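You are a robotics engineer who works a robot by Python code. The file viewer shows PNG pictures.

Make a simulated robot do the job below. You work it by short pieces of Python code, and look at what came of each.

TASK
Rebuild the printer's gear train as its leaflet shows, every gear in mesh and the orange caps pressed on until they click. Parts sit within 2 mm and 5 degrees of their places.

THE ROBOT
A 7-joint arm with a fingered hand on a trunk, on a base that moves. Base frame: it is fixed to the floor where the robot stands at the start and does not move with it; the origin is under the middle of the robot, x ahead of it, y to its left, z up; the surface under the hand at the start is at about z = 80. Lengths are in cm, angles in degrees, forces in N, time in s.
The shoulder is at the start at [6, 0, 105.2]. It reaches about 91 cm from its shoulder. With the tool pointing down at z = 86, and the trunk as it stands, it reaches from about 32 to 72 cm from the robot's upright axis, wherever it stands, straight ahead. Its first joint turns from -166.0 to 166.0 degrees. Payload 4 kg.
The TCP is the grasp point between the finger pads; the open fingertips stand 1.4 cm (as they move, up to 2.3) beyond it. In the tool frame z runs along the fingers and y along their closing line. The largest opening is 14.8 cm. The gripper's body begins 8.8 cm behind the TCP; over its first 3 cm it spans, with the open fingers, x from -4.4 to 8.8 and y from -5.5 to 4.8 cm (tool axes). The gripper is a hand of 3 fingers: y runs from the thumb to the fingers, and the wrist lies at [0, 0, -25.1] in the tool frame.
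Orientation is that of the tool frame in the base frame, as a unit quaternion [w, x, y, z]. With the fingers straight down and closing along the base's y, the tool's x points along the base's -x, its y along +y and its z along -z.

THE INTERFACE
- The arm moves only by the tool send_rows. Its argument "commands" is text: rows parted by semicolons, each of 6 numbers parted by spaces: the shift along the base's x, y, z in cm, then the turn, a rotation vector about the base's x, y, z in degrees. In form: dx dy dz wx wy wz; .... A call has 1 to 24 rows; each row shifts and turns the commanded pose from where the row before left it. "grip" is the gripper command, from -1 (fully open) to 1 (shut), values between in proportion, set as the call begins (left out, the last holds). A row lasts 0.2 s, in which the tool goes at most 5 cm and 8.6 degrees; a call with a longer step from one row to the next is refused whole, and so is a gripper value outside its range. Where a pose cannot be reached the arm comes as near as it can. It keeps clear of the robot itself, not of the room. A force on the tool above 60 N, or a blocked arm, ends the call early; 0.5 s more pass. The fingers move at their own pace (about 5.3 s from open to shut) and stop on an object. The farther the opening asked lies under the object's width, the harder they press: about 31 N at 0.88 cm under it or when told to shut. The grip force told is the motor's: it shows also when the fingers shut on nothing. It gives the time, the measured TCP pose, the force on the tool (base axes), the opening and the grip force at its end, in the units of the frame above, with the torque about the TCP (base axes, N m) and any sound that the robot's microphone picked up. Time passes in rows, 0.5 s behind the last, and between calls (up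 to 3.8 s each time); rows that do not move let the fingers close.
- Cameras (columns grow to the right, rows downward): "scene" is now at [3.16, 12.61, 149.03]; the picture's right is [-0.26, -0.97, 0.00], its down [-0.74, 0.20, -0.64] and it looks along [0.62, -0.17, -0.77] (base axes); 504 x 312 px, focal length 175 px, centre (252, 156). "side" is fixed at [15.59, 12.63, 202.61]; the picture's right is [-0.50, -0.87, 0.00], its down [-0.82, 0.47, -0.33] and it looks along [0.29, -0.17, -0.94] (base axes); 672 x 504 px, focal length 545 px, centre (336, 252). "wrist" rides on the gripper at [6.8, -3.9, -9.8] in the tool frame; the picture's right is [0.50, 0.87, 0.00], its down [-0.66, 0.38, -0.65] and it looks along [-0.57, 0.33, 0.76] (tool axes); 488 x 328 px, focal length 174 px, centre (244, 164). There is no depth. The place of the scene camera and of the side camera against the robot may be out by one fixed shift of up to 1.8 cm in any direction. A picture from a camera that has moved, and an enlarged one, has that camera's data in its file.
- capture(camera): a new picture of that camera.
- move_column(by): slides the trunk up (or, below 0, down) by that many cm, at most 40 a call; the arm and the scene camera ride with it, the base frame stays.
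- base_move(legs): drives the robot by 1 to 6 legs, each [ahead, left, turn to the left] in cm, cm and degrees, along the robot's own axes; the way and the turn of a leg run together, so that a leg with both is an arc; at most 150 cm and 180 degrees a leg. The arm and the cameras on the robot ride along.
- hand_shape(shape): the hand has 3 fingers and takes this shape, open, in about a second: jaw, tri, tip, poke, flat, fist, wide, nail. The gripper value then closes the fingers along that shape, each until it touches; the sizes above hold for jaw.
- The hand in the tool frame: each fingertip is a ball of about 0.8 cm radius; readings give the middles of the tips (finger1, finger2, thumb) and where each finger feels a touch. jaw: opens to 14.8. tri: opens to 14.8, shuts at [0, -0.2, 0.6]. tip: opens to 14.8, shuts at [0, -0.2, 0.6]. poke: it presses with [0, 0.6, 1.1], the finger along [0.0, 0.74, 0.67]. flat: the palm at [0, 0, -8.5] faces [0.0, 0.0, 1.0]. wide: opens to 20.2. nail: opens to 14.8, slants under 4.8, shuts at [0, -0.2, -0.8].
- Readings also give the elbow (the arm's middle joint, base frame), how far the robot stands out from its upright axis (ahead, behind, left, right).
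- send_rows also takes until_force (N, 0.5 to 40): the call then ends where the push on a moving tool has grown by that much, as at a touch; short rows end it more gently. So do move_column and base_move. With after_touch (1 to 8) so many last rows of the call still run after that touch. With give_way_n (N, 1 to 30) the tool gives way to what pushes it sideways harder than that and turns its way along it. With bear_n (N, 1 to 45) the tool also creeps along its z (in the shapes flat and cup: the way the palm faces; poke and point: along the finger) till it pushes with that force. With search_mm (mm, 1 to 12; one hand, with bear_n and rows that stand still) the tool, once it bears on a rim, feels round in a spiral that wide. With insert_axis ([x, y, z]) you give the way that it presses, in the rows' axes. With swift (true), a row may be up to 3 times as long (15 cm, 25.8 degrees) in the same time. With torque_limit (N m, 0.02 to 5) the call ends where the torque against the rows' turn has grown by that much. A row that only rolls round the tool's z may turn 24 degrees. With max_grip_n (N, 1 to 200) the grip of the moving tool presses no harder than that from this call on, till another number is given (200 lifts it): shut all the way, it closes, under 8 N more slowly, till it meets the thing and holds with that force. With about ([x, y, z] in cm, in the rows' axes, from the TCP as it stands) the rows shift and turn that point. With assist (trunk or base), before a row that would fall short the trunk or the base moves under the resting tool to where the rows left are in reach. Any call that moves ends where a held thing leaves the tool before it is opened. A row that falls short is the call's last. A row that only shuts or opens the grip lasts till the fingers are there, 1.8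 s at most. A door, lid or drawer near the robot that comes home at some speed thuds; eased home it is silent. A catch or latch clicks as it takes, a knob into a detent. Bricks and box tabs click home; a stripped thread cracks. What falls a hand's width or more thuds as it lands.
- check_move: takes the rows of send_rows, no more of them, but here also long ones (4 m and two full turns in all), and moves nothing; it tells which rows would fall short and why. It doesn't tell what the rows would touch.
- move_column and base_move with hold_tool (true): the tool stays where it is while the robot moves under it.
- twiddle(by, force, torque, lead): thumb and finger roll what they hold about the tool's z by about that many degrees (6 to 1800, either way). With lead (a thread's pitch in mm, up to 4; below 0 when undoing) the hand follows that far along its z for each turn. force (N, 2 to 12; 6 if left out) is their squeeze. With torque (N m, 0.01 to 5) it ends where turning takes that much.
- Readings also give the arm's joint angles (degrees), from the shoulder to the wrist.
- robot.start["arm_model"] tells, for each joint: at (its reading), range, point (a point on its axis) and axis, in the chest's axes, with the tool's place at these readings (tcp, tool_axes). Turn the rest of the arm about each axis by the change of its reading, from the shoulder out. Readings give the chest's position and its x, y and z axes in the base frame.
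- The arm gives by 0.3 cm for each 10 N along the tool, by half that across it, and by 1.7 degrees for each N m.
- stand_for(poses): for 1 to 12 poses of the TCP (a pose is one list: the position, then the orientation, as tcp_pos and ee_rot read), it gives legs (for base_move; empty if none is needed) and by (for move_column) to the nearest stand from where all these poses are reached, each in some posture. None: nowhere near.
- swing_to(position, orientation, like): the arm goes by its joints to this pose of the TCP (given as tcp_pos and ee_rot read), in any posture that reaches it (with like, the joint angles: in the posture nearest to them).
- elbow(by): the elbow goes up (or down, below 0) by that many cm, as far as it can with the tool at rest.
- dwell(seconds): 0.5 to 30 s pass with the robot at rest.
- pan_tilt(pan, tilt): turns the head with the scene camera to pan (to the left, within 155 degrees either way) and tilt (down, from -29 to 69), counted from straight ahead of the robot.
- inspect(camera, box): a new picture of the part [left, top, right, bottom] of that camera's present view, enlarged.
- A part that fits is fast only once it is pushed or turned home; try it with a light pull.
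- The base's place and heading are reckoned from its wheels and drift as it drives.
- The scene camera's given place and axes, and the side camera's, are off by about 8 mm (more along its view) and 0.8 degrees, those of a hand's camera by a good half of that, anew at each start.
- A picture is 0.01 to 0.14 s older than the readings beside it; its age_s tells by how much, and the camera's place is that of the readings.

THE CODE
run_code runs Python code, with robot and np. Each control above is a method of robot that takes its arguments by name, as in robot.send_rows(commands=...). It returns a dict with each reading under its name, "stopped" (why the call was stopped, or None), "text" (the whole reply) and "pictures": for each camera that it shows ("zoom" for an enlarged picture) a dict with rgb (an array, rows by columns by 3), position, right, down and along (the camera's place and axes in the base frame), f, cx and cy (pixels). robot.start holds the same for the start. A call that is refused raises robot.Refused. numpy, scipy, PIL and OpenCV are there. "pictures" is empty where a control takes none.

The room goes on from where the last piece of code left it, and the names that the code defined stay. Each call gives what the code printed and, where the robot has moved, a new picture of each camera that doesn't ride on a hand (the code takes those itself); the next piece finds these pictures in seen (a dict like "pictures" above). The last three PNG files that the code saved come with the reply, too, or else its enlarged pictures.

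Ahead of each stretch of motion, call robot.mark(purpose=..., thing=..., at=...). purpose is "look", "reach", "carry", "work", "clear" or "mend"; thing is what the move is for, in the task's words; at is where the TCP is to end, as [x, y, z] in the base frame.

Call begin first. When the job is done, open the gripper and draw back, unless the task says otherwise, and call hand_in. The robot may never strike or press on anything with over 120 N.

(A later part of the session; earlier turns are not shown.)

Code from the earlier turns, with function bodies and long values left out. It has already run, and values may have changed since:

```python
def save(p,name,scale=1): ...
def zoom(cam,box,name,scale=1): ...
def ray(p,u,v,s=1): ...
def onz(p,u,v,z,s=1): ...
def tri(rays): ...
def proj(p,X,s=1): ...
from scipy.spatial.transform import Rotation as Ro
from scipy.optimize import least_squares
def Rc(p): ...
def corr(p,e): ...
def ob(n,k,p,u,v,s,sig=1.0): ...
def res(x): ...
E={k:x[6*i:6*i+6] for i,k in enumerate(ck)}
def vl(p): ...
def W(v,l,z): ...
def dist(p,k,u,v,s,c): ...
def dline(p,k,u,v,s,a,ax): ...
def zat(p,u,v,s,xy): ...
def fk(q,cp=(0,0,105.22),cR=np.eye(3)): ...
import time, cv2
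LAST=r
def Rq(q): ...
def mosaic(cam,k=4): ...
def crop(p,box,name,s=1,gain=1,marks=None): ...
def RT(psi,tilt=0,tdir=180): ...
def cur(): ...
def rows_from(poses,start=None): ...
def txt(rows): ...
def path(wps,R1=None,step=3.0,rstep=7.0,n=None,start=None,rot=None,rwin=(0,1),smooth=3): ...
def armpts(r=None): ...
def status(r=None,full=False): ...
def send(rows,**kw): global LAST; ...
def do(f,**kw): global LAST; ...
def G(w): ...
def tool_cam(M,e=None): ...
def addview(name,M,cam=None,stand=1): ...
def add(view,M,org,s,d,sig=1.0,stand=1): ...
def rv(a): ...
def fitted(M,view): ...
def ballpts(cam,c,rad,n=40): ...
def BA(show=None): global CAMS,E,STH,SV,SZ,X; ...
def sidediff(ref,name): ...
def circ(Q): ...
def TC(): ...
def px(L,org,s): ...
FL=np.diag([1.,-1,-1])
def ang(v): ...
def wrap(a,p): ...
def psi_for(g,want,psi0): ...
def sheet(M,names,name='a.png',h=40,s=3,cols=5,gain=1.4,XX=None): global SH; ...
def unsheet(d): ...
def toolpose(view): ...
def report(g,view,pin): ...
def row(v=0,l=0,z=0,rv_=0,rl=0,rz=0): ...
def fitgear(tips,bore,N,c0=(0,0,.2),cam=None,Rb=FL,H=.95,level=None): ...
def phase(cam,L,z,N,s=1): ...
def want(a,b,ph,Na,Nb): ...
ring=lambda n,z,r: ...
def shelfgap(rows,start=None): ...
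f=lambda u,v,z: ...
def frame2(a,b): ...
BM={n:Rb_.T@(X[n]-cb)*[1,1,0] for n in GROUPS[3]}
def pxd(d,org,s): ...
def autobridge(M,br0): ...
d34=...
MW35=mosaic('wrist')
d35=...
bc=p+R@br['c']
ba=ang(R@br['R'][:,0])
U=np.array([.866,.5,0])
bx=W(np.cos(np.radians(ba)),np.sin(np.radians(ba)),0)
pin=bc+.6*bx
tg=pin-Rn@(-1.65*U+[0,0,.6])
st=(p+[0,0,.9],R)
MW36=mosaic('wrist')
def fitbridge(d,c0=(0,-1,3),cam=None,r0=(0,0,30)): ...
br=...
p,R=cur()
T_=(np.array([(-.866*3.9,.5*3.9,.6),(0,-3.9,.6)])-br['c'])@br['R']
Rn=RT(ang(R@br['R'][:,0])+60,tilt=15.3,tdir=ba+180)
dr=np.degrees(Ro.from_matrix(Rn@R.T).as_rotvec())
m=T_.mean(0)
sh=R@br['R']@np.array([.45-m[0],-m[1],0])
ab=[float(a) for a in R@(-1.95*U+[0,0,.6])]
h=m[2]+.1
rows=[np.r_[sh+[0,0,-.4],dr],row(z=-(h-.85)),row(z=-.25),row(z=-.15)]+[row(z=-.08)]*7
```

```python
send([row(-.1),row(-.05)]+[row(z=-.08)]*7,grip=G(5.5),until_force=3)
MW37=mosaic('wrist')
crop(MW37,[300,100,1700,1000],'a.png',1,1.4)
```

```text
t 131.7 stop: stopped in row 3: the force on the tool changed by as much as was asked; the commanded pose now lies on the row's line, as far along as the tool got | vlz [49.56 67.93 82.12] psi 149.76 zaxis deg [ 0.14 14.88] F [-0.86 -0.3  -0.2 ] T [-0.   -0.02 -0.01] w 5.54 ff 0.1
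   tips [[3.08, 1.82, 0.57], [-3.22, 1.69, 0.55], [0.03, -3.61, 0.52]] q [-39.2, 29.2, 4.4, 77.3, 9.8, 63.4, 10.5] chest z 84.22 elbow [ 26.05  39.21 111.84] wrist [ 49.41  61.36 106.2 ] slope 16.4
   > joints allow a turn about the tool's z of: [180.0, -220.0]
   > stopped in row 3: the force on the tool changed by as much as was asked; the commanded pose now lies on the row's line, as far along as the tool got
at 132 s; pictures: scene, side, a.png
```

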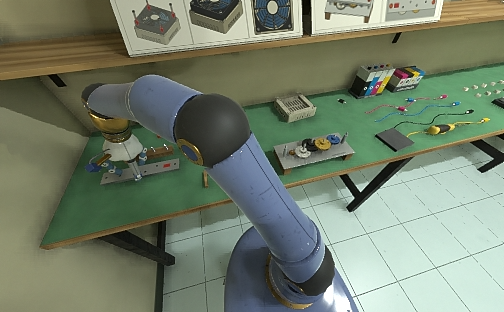

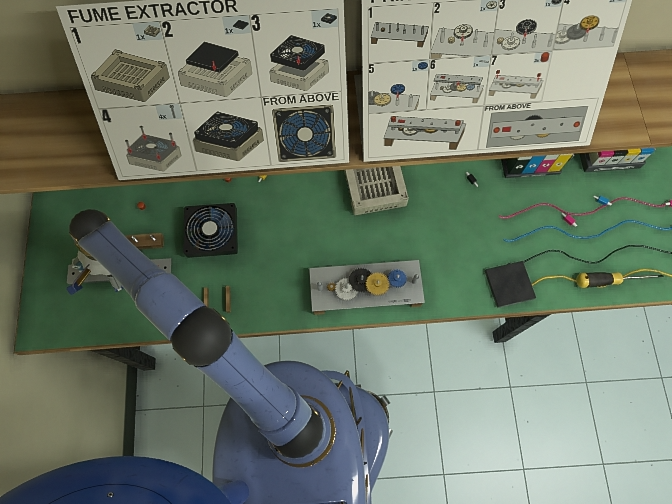

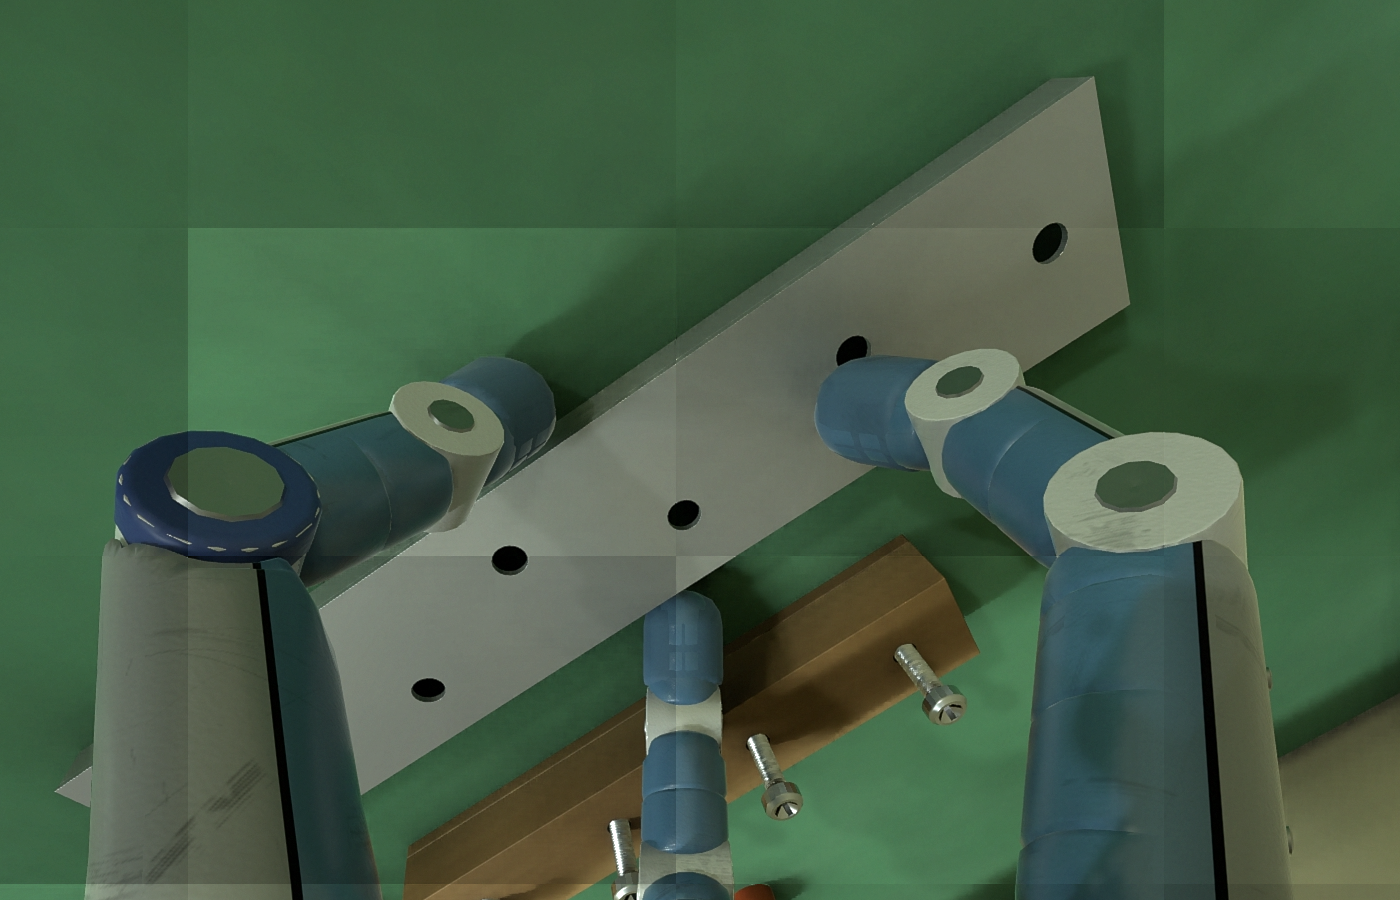

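```python
br=fitbridge(pxd(dict(hR=(1050,243),hY=(684,515),hK=(510,560),hW=(428,690),b4=(1095,76),b1=(1130,304),b3=(54,792)),(300,100),1))
send([row(z=-.07)]*7,until_force=4)
```

```text
bridge in tool [-2.11 -1.12  0.41] rot [  4.78 -14.24  29.69] rms 0.49 sd [0.01 0.01 0.01 0.24 0.11 0.04]
 tips in bridge frame [[ 5.81  0.05  1.36]
 [ 0.45 -2.99  0.02]
 [ 0.63  3.23 -0.01]]
t 133.2 stop: stopped in row 5: the force on the tool changed by as much as was asked; the commanded pose now lies on the row's line, as far along as the tool got | vlz [49.39 67.87 82.03] psi 149.76 zaxis deg [ 0.14 14.88] F [ 0.6  -1.04 -0.5 ] T [0.01 0.04 0.01] w 5.43 ff 0.1
   tips [[3.08, 1.82, 0.57], [-3.01, 1.87, 0.53], [0.01, -3.49, 0.62]] q [-39.2, 29.2, 4.4, 77.4, 9.8, 63.3, 10.5] chest z 84.22 elbow [ 26.05  39.21 111.84] wrist [ 49.41  61.35 106.15] slope 16.5
   > touch: [-, [-2.69, 1.1, 0.57], [-0.47, -3.76, 1.53]]
   > joints allow a turn about the tool's z of: [180.0, -220.0]
   > stopped in row 5: the force on the tool changed by as much as was asked; the commanded pose now lies on the row's line, as far along as the tool got
at 133 s; pictures: scene, side
```

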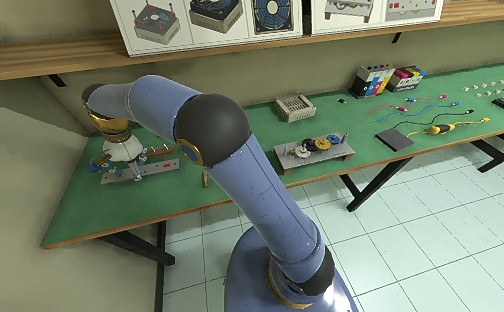

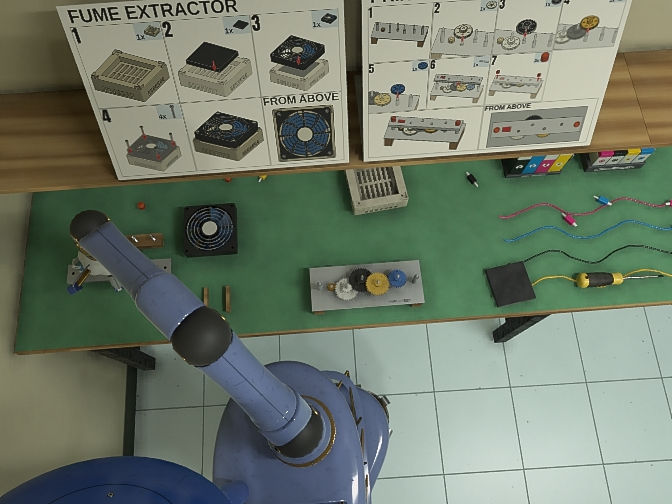

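```python
send([row(z=-.08),row(z=-.08),row(z=-.06),row(),row(),row()],grip=G(4.2),max_grip_n=12)
MW38=mosaic('wrist')
crop(MW38,[300,100,1700,1000],'a.png',1,1.4)
zoom('scene',[100,135,184,187],'b.png',2.5)
```

```text
t 135.2 stop: None | vlz [49.4  68.03 81.97] psi 149.77 zaxis deg [ 0.17 14.98] F [0.55 0.7  1.5 ] T [-0.   -0.02  0.01] w 4.41 ff 8.5
   tips [[1.63, 0.79, 0.23], [-2.7, 1.79, 0.65], [-0.06, -2.96, 0.52]] q [-39.2, 29.3, 4.4, 77.6, 9.8, 63.0, 10.4] chest z 84.23 elbow [ 26.41  39.18 111.78] wrist [ 49.42  61.37 105.95] slope 16.8
   > mean force: [1.09, 0.33, 2.1]
   > touch: [-, [-2.42, 1.44, 0.61], [-0.23, -2.48, 0.6]]
   > joints allow a turn about the tool's z of: [180.0, -220.0]
at 135 s; pictures: scene, side, a.png, b.png
```

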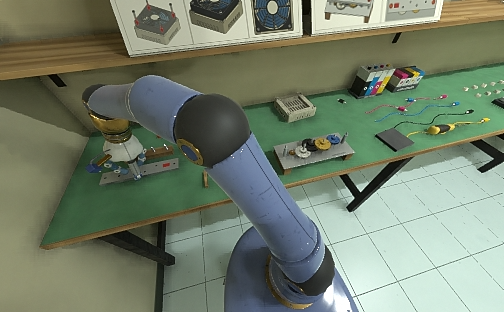

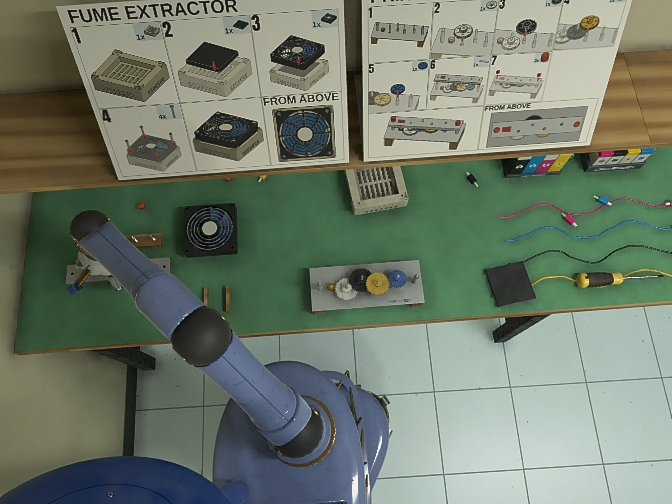

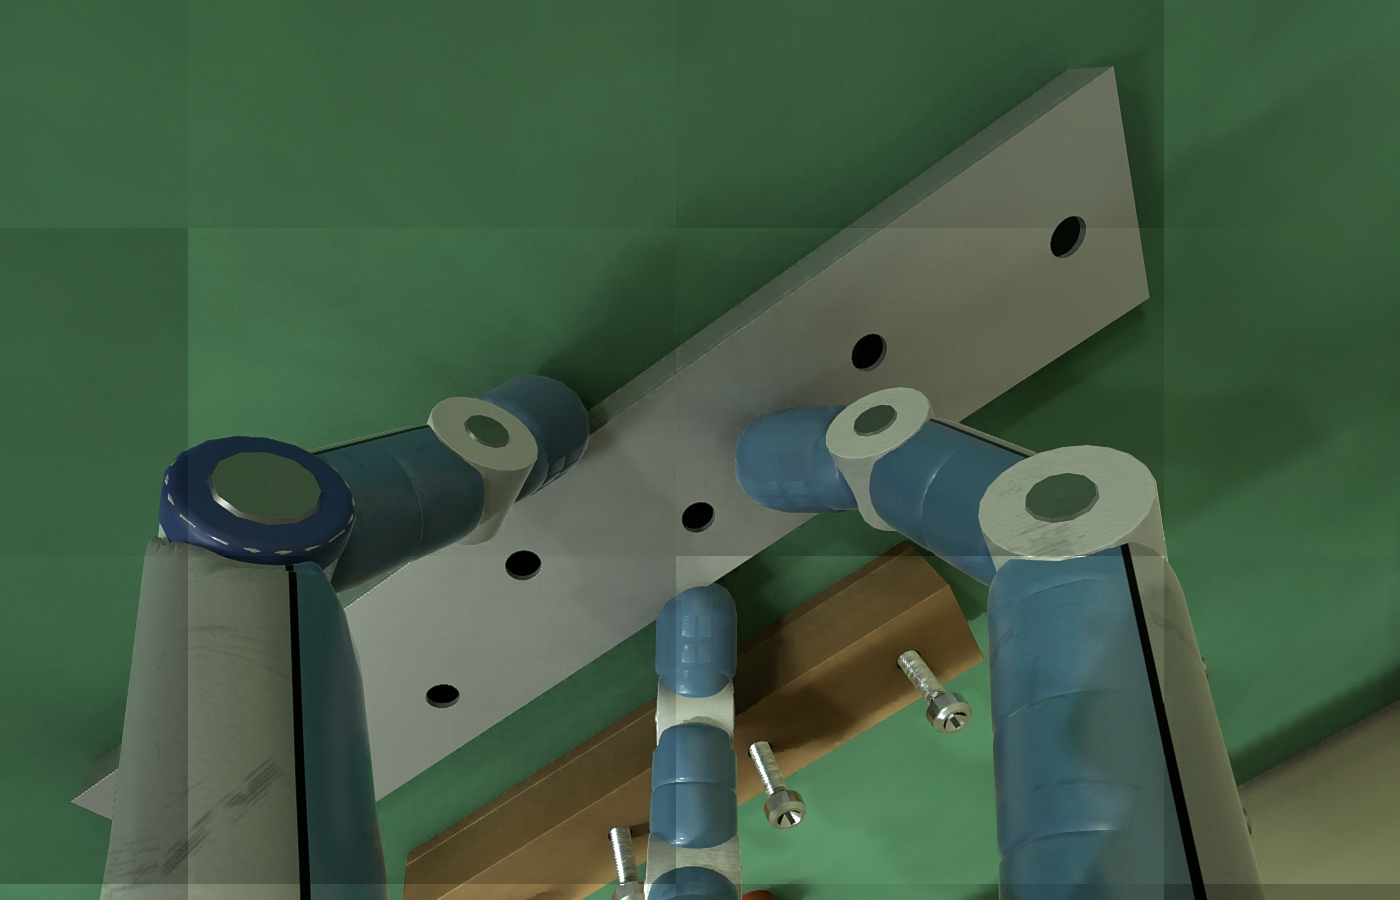

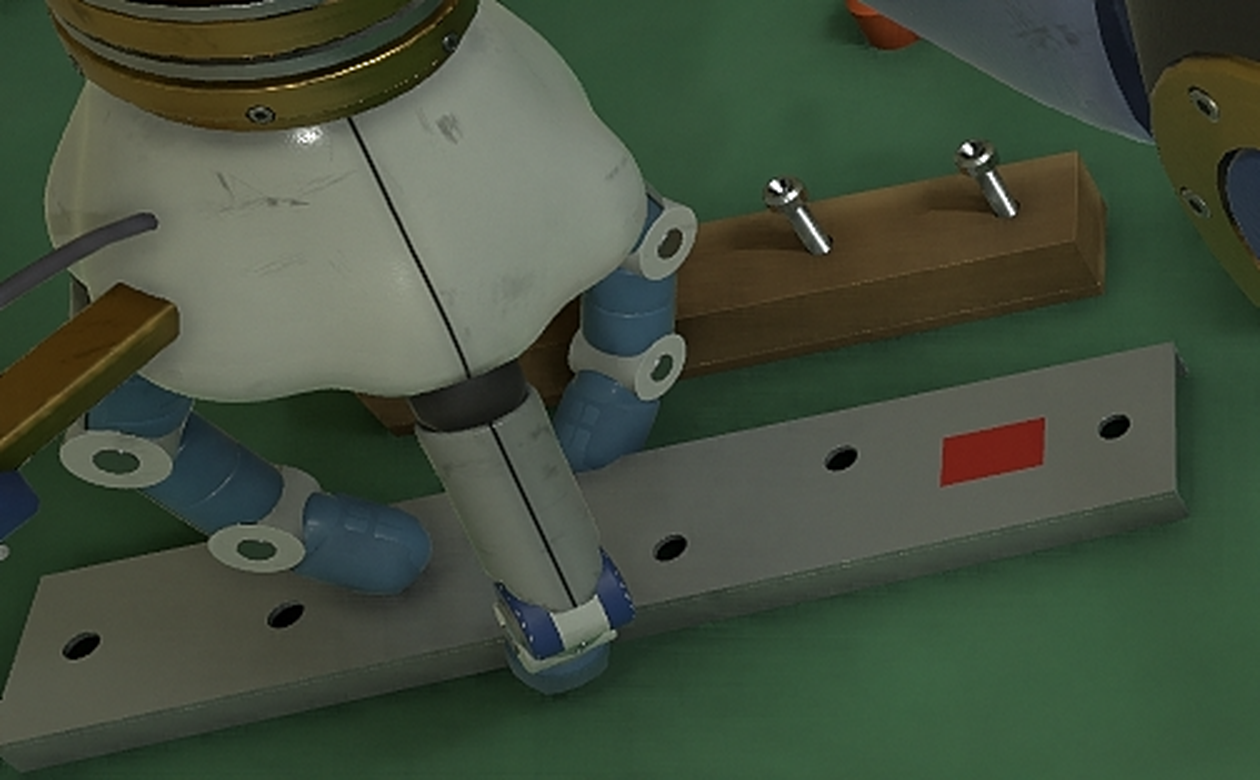

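```python
br=fitbridge(pxd(dict(hR=(1068,237),hB=(869,352),hY=(698,517),hK=(524,565),hW=(443,696),b4=(1114,66),b1=(1149,298),b3=(70,802)),(300,100),1))
p,R=cur(); print(np.degrees(vl(R@br['R'][:,2])))
send([row(z=.1),row(z=.15),row(z=.2),row(z=.25),row(z=.3),row(),row(),row()])
MW39=mosaic('wrist')
crop(MW39,[300,100,1700,1000],'a.png',1,1.4)
zoom('scene',[100,135,184,187],'b.png',2.5)
```

```text
bridge in tool [-1.94 -0.87  0.27] rot [  4.83 -14.27  28.89] rms 0.61 sd [0.01 0.01 0.01 0.22 0.1  0.04]
 tips in bridge frame [[ 3.79  0.3   1.04]
 [ 0.7  -2.7  -0.16]
 [ 0.68  2.74 -0.13]]
[ 0.94 -0.3  57.29]
t 137.3 stop: stopped in row 8: the held thing left the tool; the commanded pose is now the measured one | vlz [49.35 67.88 82.78] psi 149.77 zaxis deg [ 0.17 14.98] F [0.77 0.25 0.3 ] T [0.02 0.01 0.02] w 4.31 ff 0.0
   tips [[2.43, 1.4, 0.57], [-2.48, 1.53, 0.63], [-0.06, -2.96, 0.52]] q [-39.2, 28.8, 4.5, 76.8, 9.8, 64.3, 10.7] chest z 84.23 elbow [ 25.99  39.63 112.39] wrist [ 49.31  61.34 106.85] slope 15.5
   > mean force: [0.21, -0.11, -0.08]
   > touch: [-, [-2.66, 0.94, 1.51], -]
   > joints allow a turn about the tool's z of: [180.0, -220.0]
   > stopped in row 8: the held thing left the tool; the commanded pose is now the measured one
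at 137 s; pictures: scene, side, a.png, b.png
```

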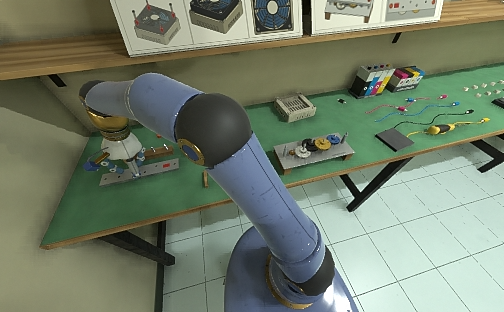

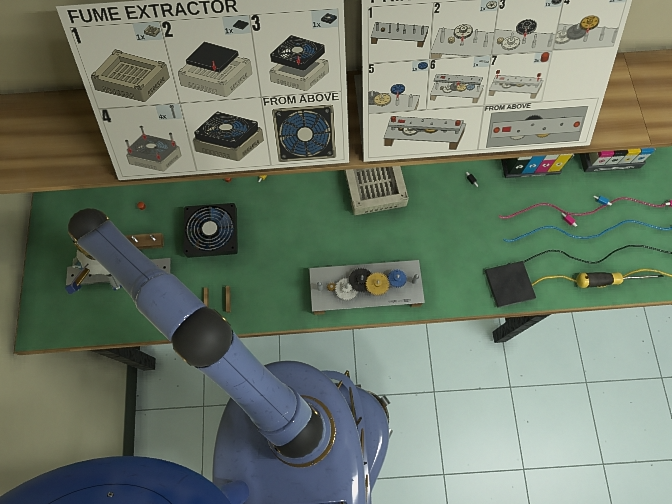

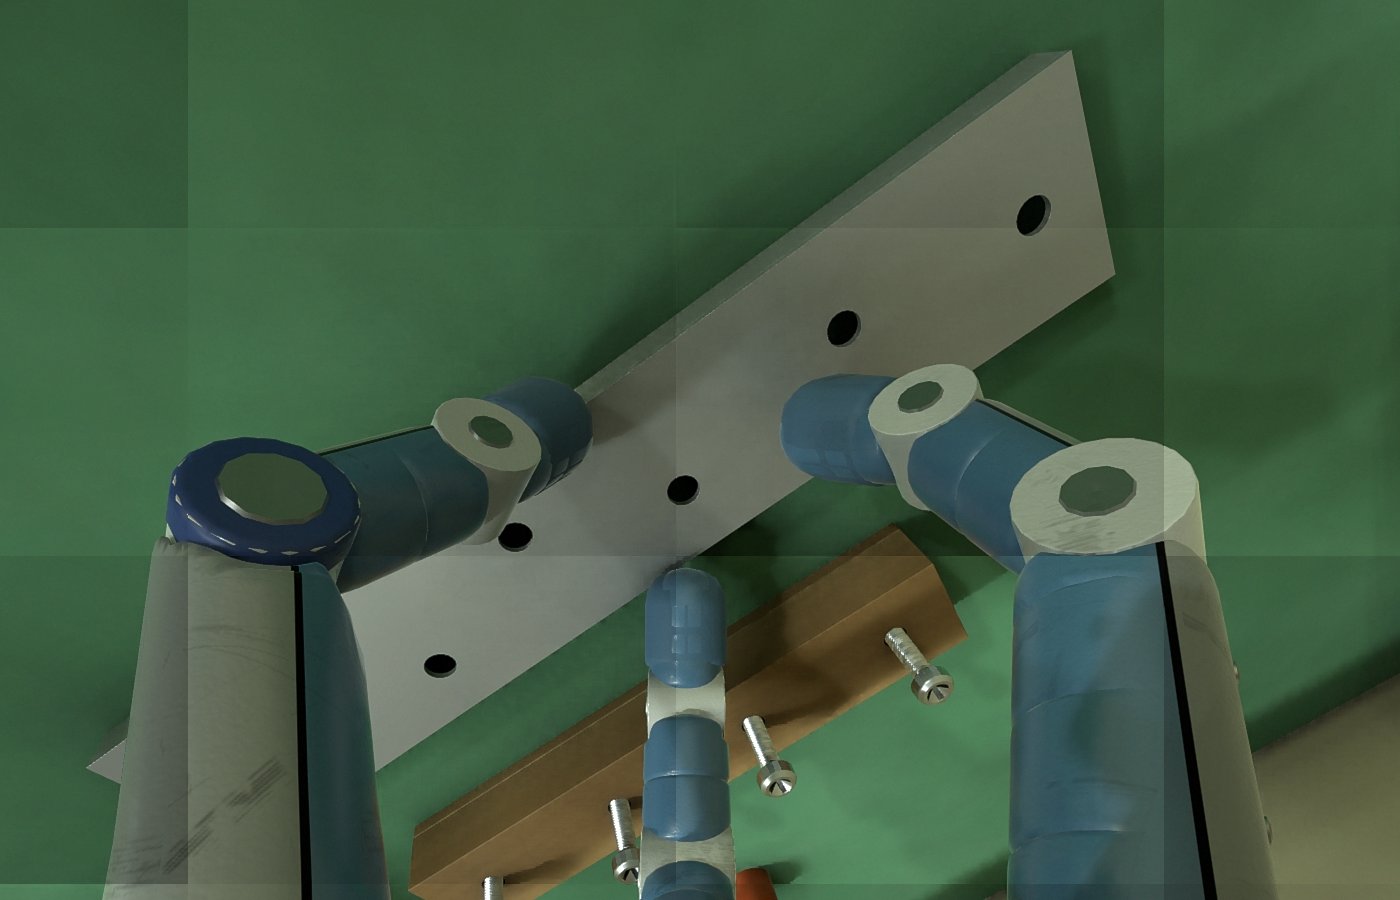

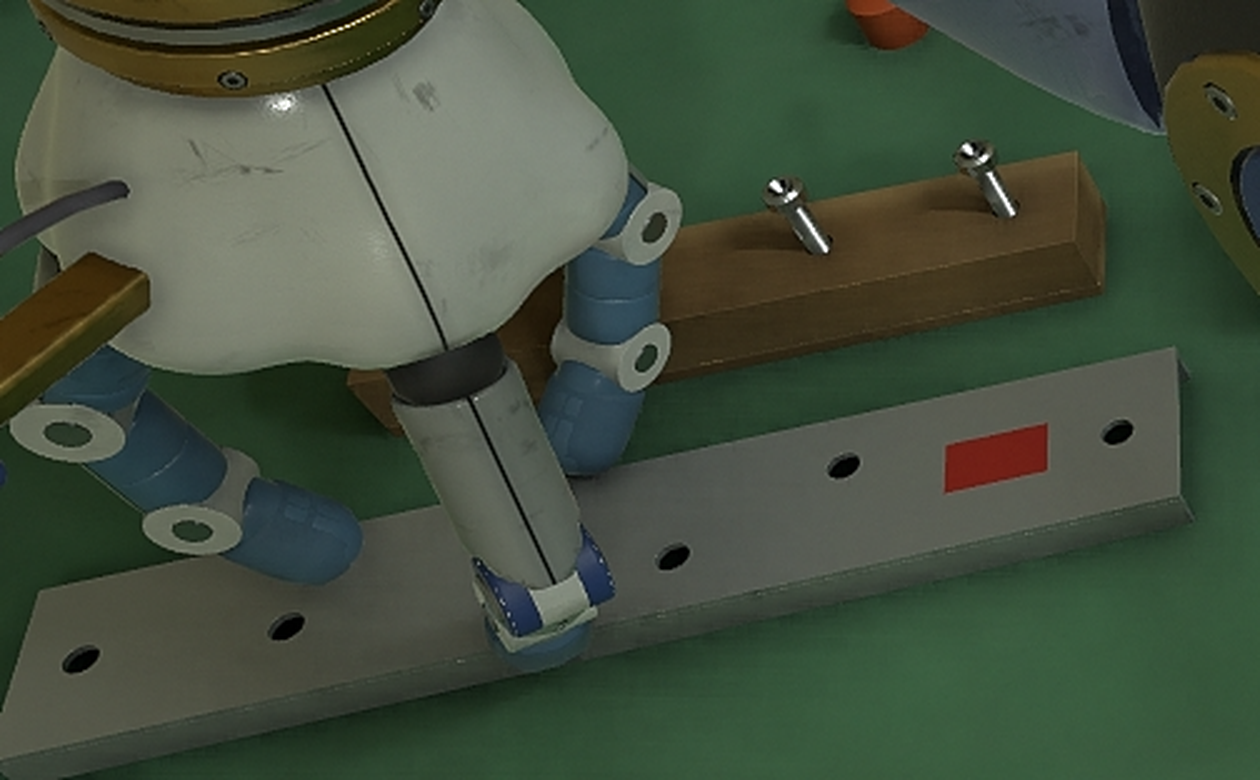

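```python
br=fitbridge(pxd(dict(hR=(1034,215),hB=(844,328),hY=(683,490),hW=(440,666),b4=(1072,50),b1=(1115,274),b3=(86,768)),(300,100),1))
p,R=cur(); m=((np.array([(-.866*3.5,.5*3.5,.6),(0,-3.5,.6)])-br['c'])@br['R']).mean(0); sh=R@br['R']@np.array([.2-m[0],-m[1],0]); print(m,vl(sh))
send([np.r_[sh,0,0,0],row(),row(z=-.3),row(z=-.25),row(z=-.15)]+[row(z=-.07)]*7,grip=G(5.55),until_force=4)
send([row(z=-.08),row(z=-.1),row(z=-.08),row(),row(),row()],grip=G(3.7),max_grip_n=20)
MW40=mosaic('wrist')
crop(MW40,[300,100,1700,1000],'a.png',1,1.4)
```

```text
bridge in tool [-2.05 -1.15  1.1 ] rot [  4.93 -14.16  28.28] rms 0.47 sd [0.01 0.01 0.01 0.25 0.12 0.05]
 tips in bridge frame [[ 4.85 -0.08  1.83]
 [ 0.74 -2.55  0.74]
 [ 0.72  2.55  0.73]]
[0.45 0.02 0.64] [ 0.03 -0.25 -0.  ]
t 140.1 stop: stopped in row 11: the force on the tool changed by as much as was asked; the commanded pose now lies on the row's line, as far along as the tool got | vlz [49.47 67.52 82.08] psi 149.76 zaxis deg [ 0.28 14.95] F [0.32 0.26 2.9 ] T [-0.04  0.02  0.03] w 5.42 ff 0.1
   tips [[3.02, 1.78, 0.65], [-3.12, 1.81, 0.59], [0.01, -3.69, 0.62]] q [-38.9, 28.7, 4.5, 78.3, 9.8, 63.0, 10.2] chest z 84.23 elbow [ 25.96  38.97 112.11] wrist [ 49.31  61.02 106.12] slope 16.9
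   > touch: [-, [-3.29, 1.42, 1.5], [-0.45, -3.89, 1.47]]
   > joints allow a turn about the tool's z of: [180.0, -220.0]
   > stopped in row 11: the force on the tool changed by as much as was asked; the commanded pose now lies on the row's line, as far along as the tool got
t 142.4 stop: None | vlz [49.29 67.73 81.82] psi 149.80 zaxis deg [-0.19 14.98] F [-0.3   0.63  3.6 ] T [-0.02  0.14  0.02] w 3.97 ff 11.4
   tips [[0.52, 0.44, -0.26], [-2.37, 1.97, 0.56], [0.01, -2.81, 0.49]] q [-38.8, 28.9, 4.6, 78.3, 10.0, 62.9, 10.1] chest z 84.23 elbow [ 25.88  39.17 112.12] wrist [ 49.38  61.04 105.94] slope 17.1
   > mean force: [0.3, 0.6, 4.08]
   > touch: [-, [-2.22, 1.67, 0.49], [-0.22, -2.49, 0.72]]
   > joints allow a turn about the tool's z of: [180.0, -220.0]
at 142 s; pictures: scene, side, a.png
```

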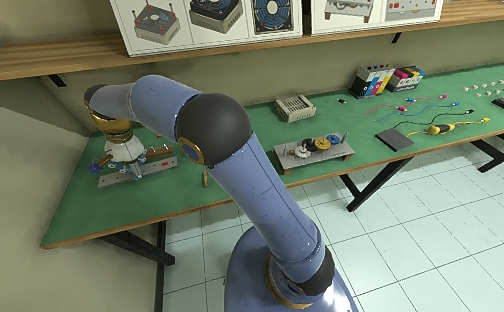

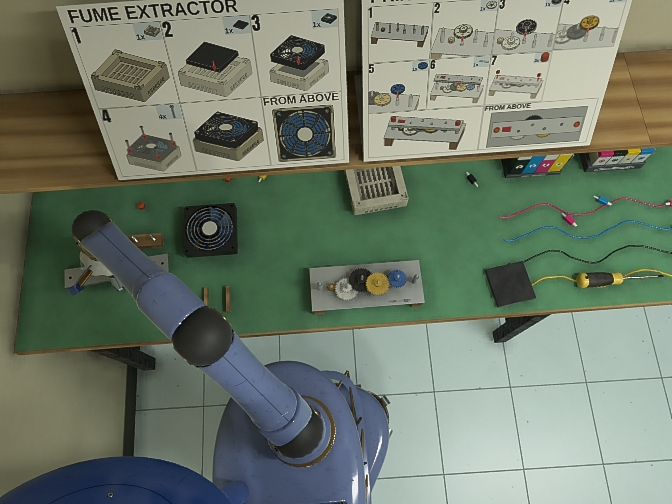

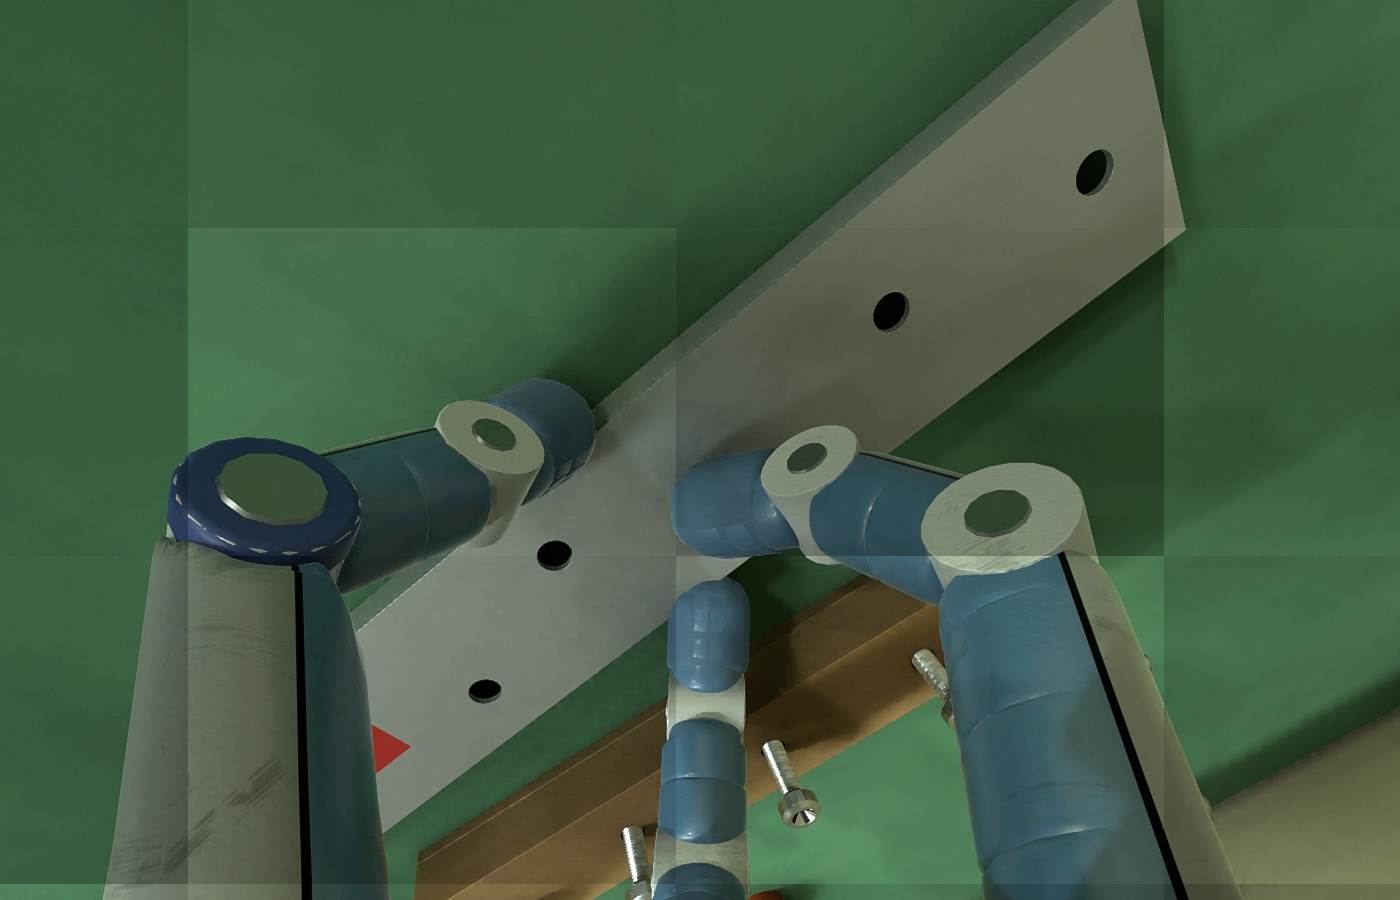

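```python
import inspect as _i
MW41=mosaic('wrist')
crop(MW41,(200,0,1752,1312),'a.png',0.8,1.2)
MS41=mosaic('side')
p_=W(49.4,65.8,81)
uv=proj(corr(MS41,E['side']),p_); print(uv)
uv=np.ravel(uv)
crop(MS41,(uv[0]-400,uv[1]-400,uv[0]+400,uv[1]+400),'b.png',1.3,1.1)
MC41=mosaic('scene')
uv=np.ravel(proj(MC41,p_)); print(uv)
crop(MC41,(uv[0]-250,uv[1]-200,uv[0]+250,uv[1]+200),'c.png',2.5,1.1)
```

```text
[ 474.43 1086.52]
[563.56 684.37]
at 142 s; pictures: a.png, b.png, c.png
```

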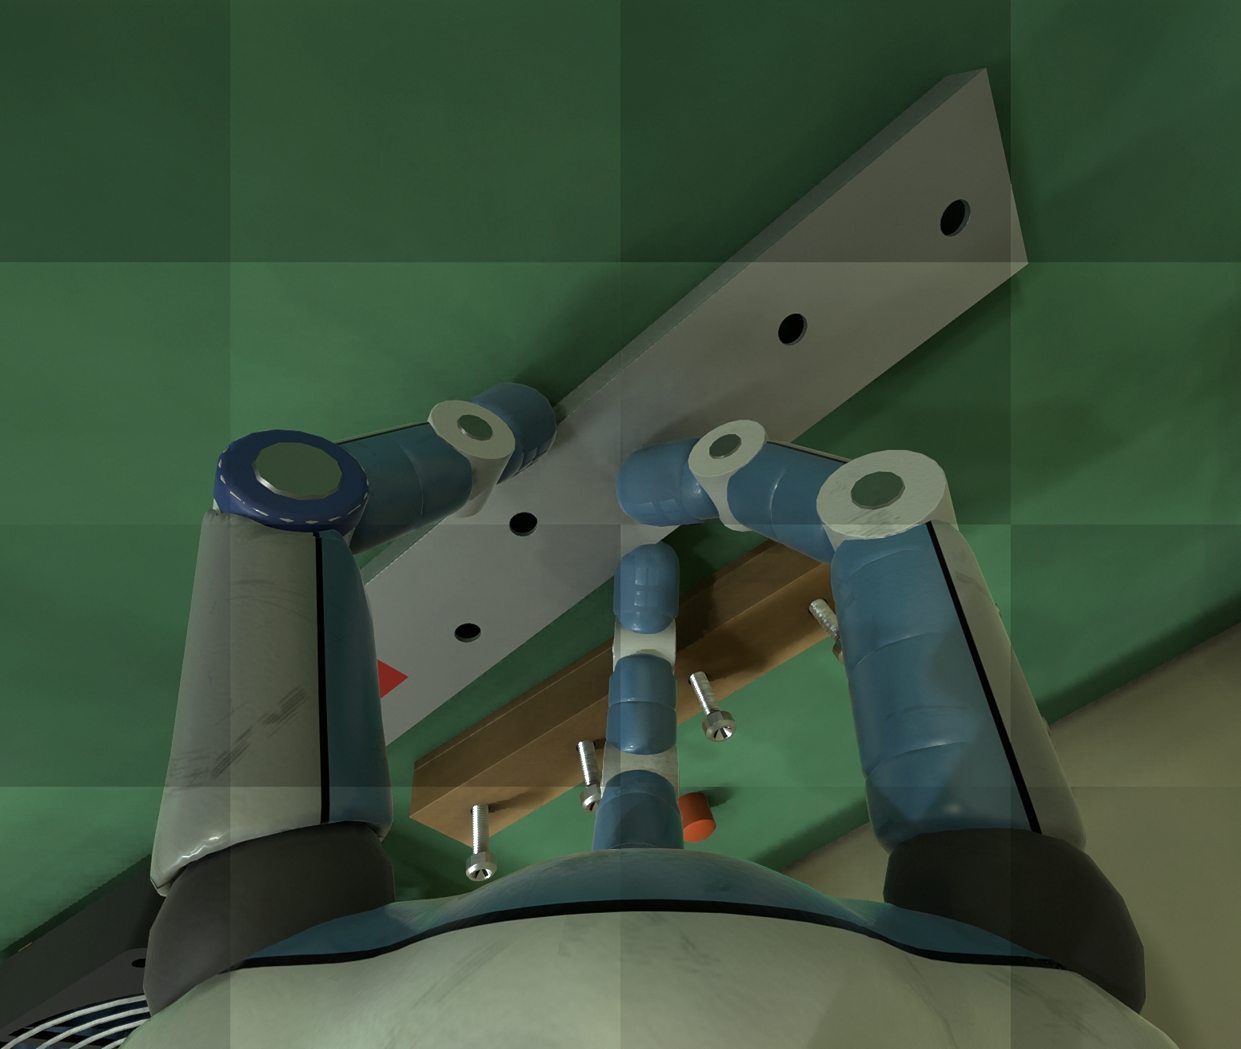

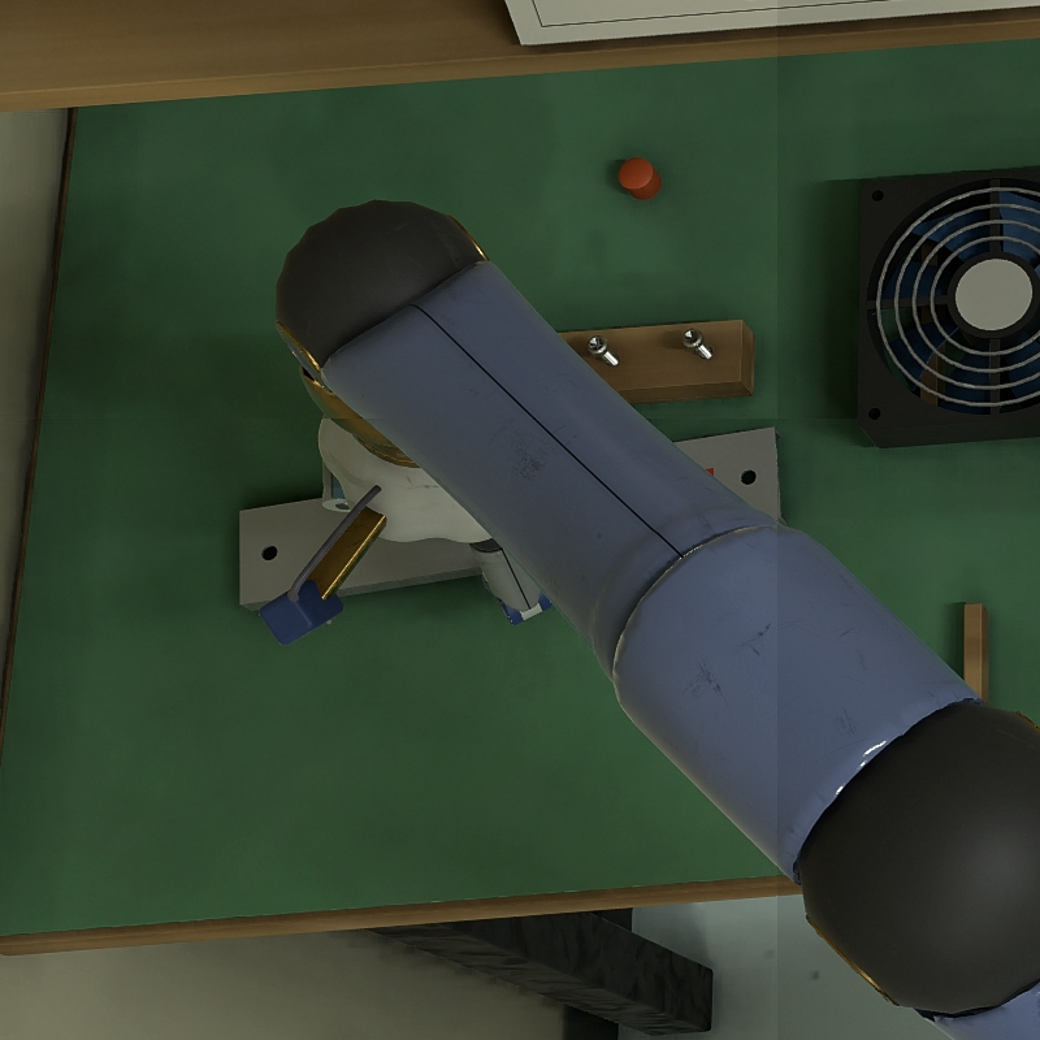

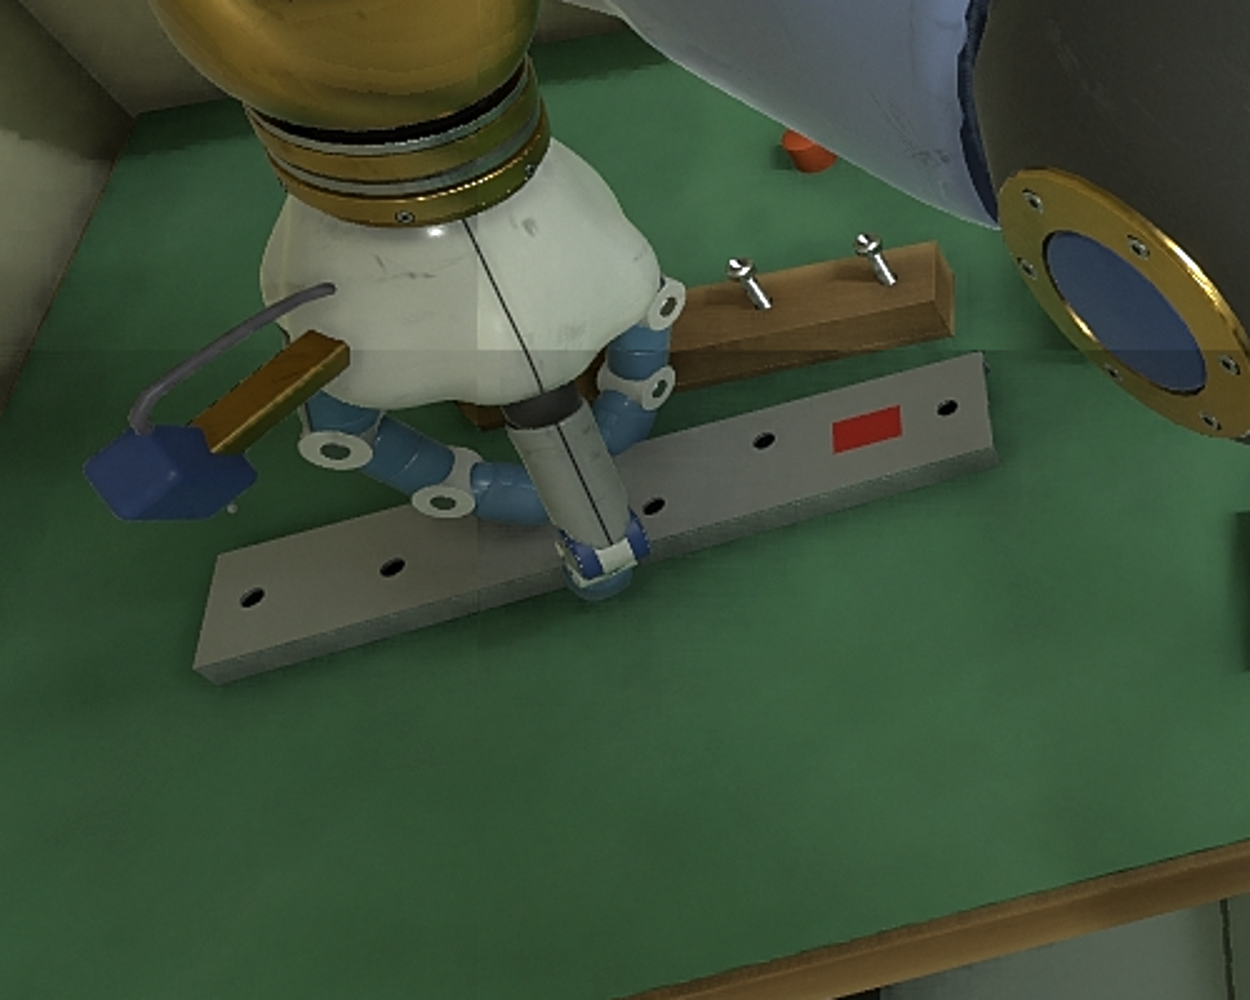

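```python
print(BM)
d=pxd(dict(hR=(955,217),hB=(792,328),hK=(523.5,524),hW=(467.5,632),b1=(1027.5,263)),(200,0),0.8)
B41=fitbridge(d,r0=(0,0,30))
p,R=cur()
print('centre',vl(p+R@B41['c']))
print('touch in bridge',(np.array([t for t in LAST['touch'] if t is not None and not isinstance(t,str)])-B41['c'])@B41['R'])
for t in LAST['fingertips']: print(vl(p+R@np.array(t)))
print(np.array([vl(R@B41['R'][:,k]) for k in range(3)]))
crop(MW41,(700,400,1200,850),'a.png',2.5,1.4)
```

```text
{'hR': array([10.6, -0. ,  0. ]), 'hB': array([6.53, 0.34, 0.  ]), 'hY': array([ 2.12, -0.59,  0.  ]), 'hK': array([-1.25,  0.77, -0.  ]), 'hW': array([-4.7 , -0.76,  0.  ]), 'hL': array([-10.6,  -0. ,  -0. ]), 'b1': array([11.89, -2.2 ,  0.  ]), 'b2': array([-11.9 ,  -2.19,   0.  ]), 'b3': array([-11.92,   2.19,  -0.  ]), 'b4': array([11.85,  2.2 , -0.  ]), 'l0': array([-6.92,  0.69, -0.  ]), 'l1': array([-6.92, -0.69, -0.  ]), 'l2': array([-9.1, -0.7, -0. ]), 'l3': array([-9.08,  0.69, -0.  ])}
bridge in tool [-1.38 -0.48  0.41] rot [  4.56 -14.43  23.95] rms 0.40 sd [0.01 0.01 0.01 0.44 0.2  0.09]
 tips in bridge frame [[ 1.87 -0.04  1.19]
 [ 0.13 -2.64 -0.05]
 [ 0.34  2.69 -0.06]]
centre [49.53 66.44 81.05]
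touch in bridge [[ 0.12 -2.31  0.01]
 [ 0.32  2.3  -0.29]]
[49.42 68.31 82.25]
[52.16 66.79 80.98]
[46.82 66.55 81.  ]
[[-0.08  1.    0.  ]
 [-1.   -0.08  0.01]
 [ 0.01 -0.    1.  ]]
at 142 s; pictures: a.png
```

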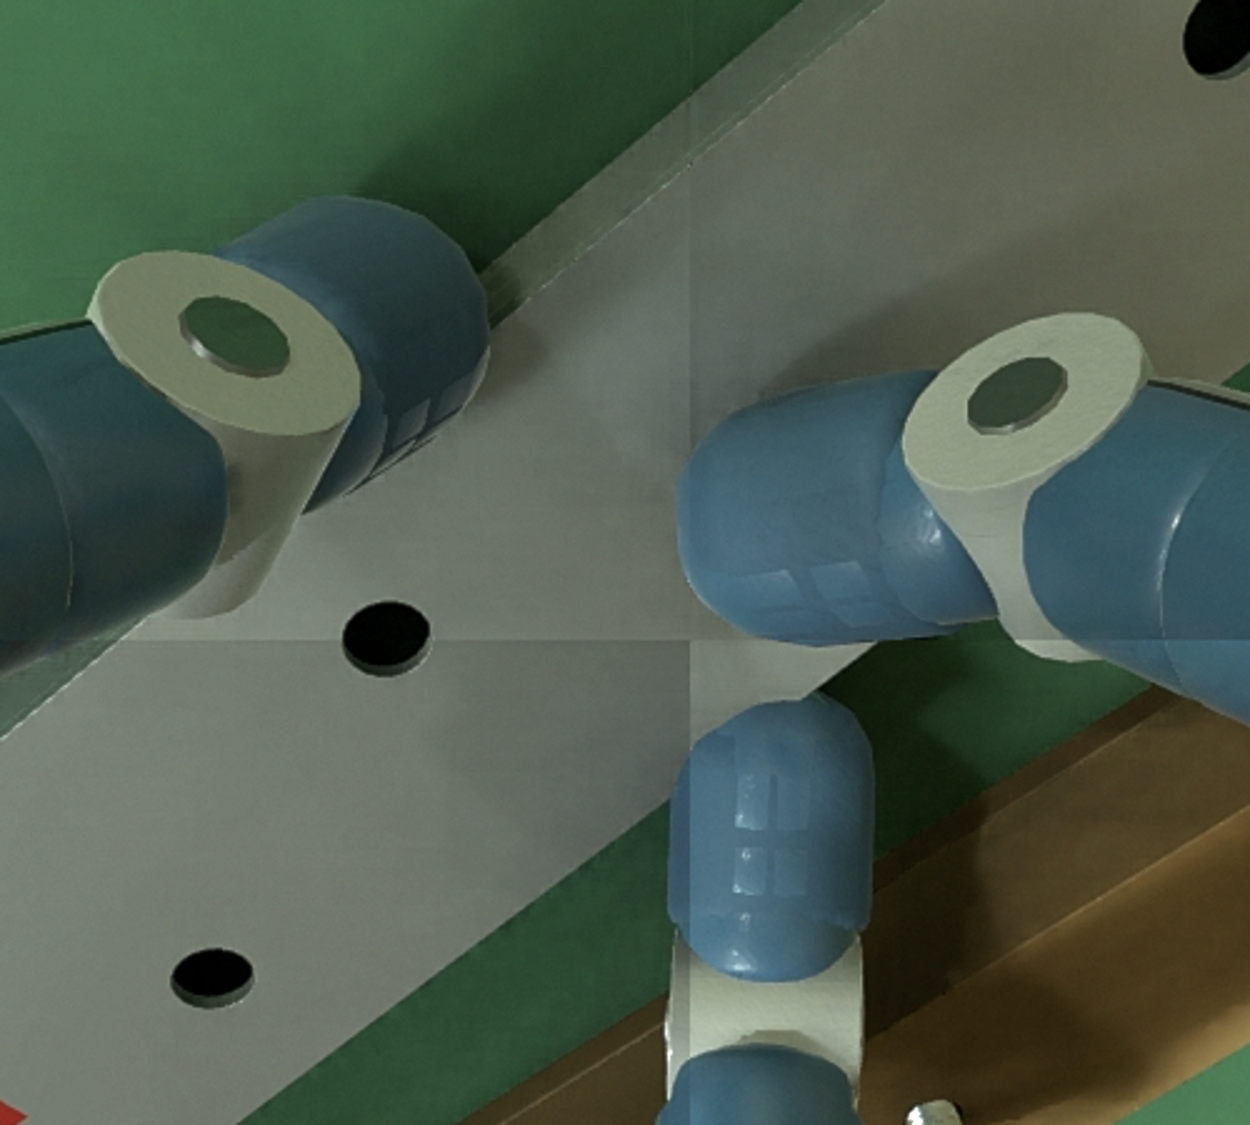

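```python
p,R=cur()
robot.mark(purpose='carry',thing='bridge plate',at=list(p+[0,0,0.6]))
send([row(z=.15),row(z=.25),row(z=.2),row(),row(),row()])
print(LAST['text'])
MW42=mosaic('wrist')
crop(MW42,(200,0,1752,1312),'a.png',0.8,1.2)
```

```text
t 144.1 stop: None | vlz [49.37 67.54 82.42] psi 149.48 zaxis deg [ 0.35 14.7 ] F [-1.36 -1.09  4.1 ] T [-0.05 -0.08 -0.09] w 3.96 ff 10.0
   tips [[1.03, 0.66, -0.05], [-2.52, 1.82, 0.62], [0.05, -2.7, 0.48]] q [-39.0, 28.4, 4.5, 78.0, 9.7, 63.4, 10.6] chest z 84.23 elbow [ 26.    38.95 112.08] wrist [ 49.18  61.02 106.56] slope 16.3
   > mean force: [-1.08, -0.79, 2.84]
   > touch: [-, [-2.58, 1.36, 1.23], [-0.27, -2.17, 0.63]]
   > joints allow a turn about the tool's z of: [180.0, -220.0]
t: 144.1
tcp_pos: [73.55, 39.86, 82.42]
ee_rot: [-0.037, 0.681, 0.721, 0.124]
contact_force: [-1.7, -0.4, 4.1]
mean force: [-1.08, -0.79, 2.84]
torque: [-0.08, -0.05, -0.09]
grip_width: 3.96
finger_force: 10.0
shape: jaw
fingertips: [[1.03, 0.66, -0.05], [-2.52, 1.82, 0.62], [0.05, -2.7, 0.48]]
touch: [-, [-2.58, 1.36, 1.23], [-0.27, -2.17, 0.63]]
joint angles: [-39.0, 28.4, 4.5, 78.0, 9.7, 63.4, 10.6]
elbow: [40.19, 24.05, 112.08]
joints allow a turn about the tool's z of: [180.0, -220.0]
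trunk travel left (down, up): [-27.9, 31.1]
robot x, y, heading: [15.67, 21.79, -25.0]
stands out: [50.7, 34.5, 45.7, 30.8]
chest position: [16.09, 21.76, 84.23]
chest axes: [[0.9049, -0.4256, 0.0002], [0.4256, 0.9049, 0.0001], [-0.0002, 0.0, 1.0]]
head pan, tilt: [-15.2, 50.3]
at 144 s; pictures: scene, side, a.png
```

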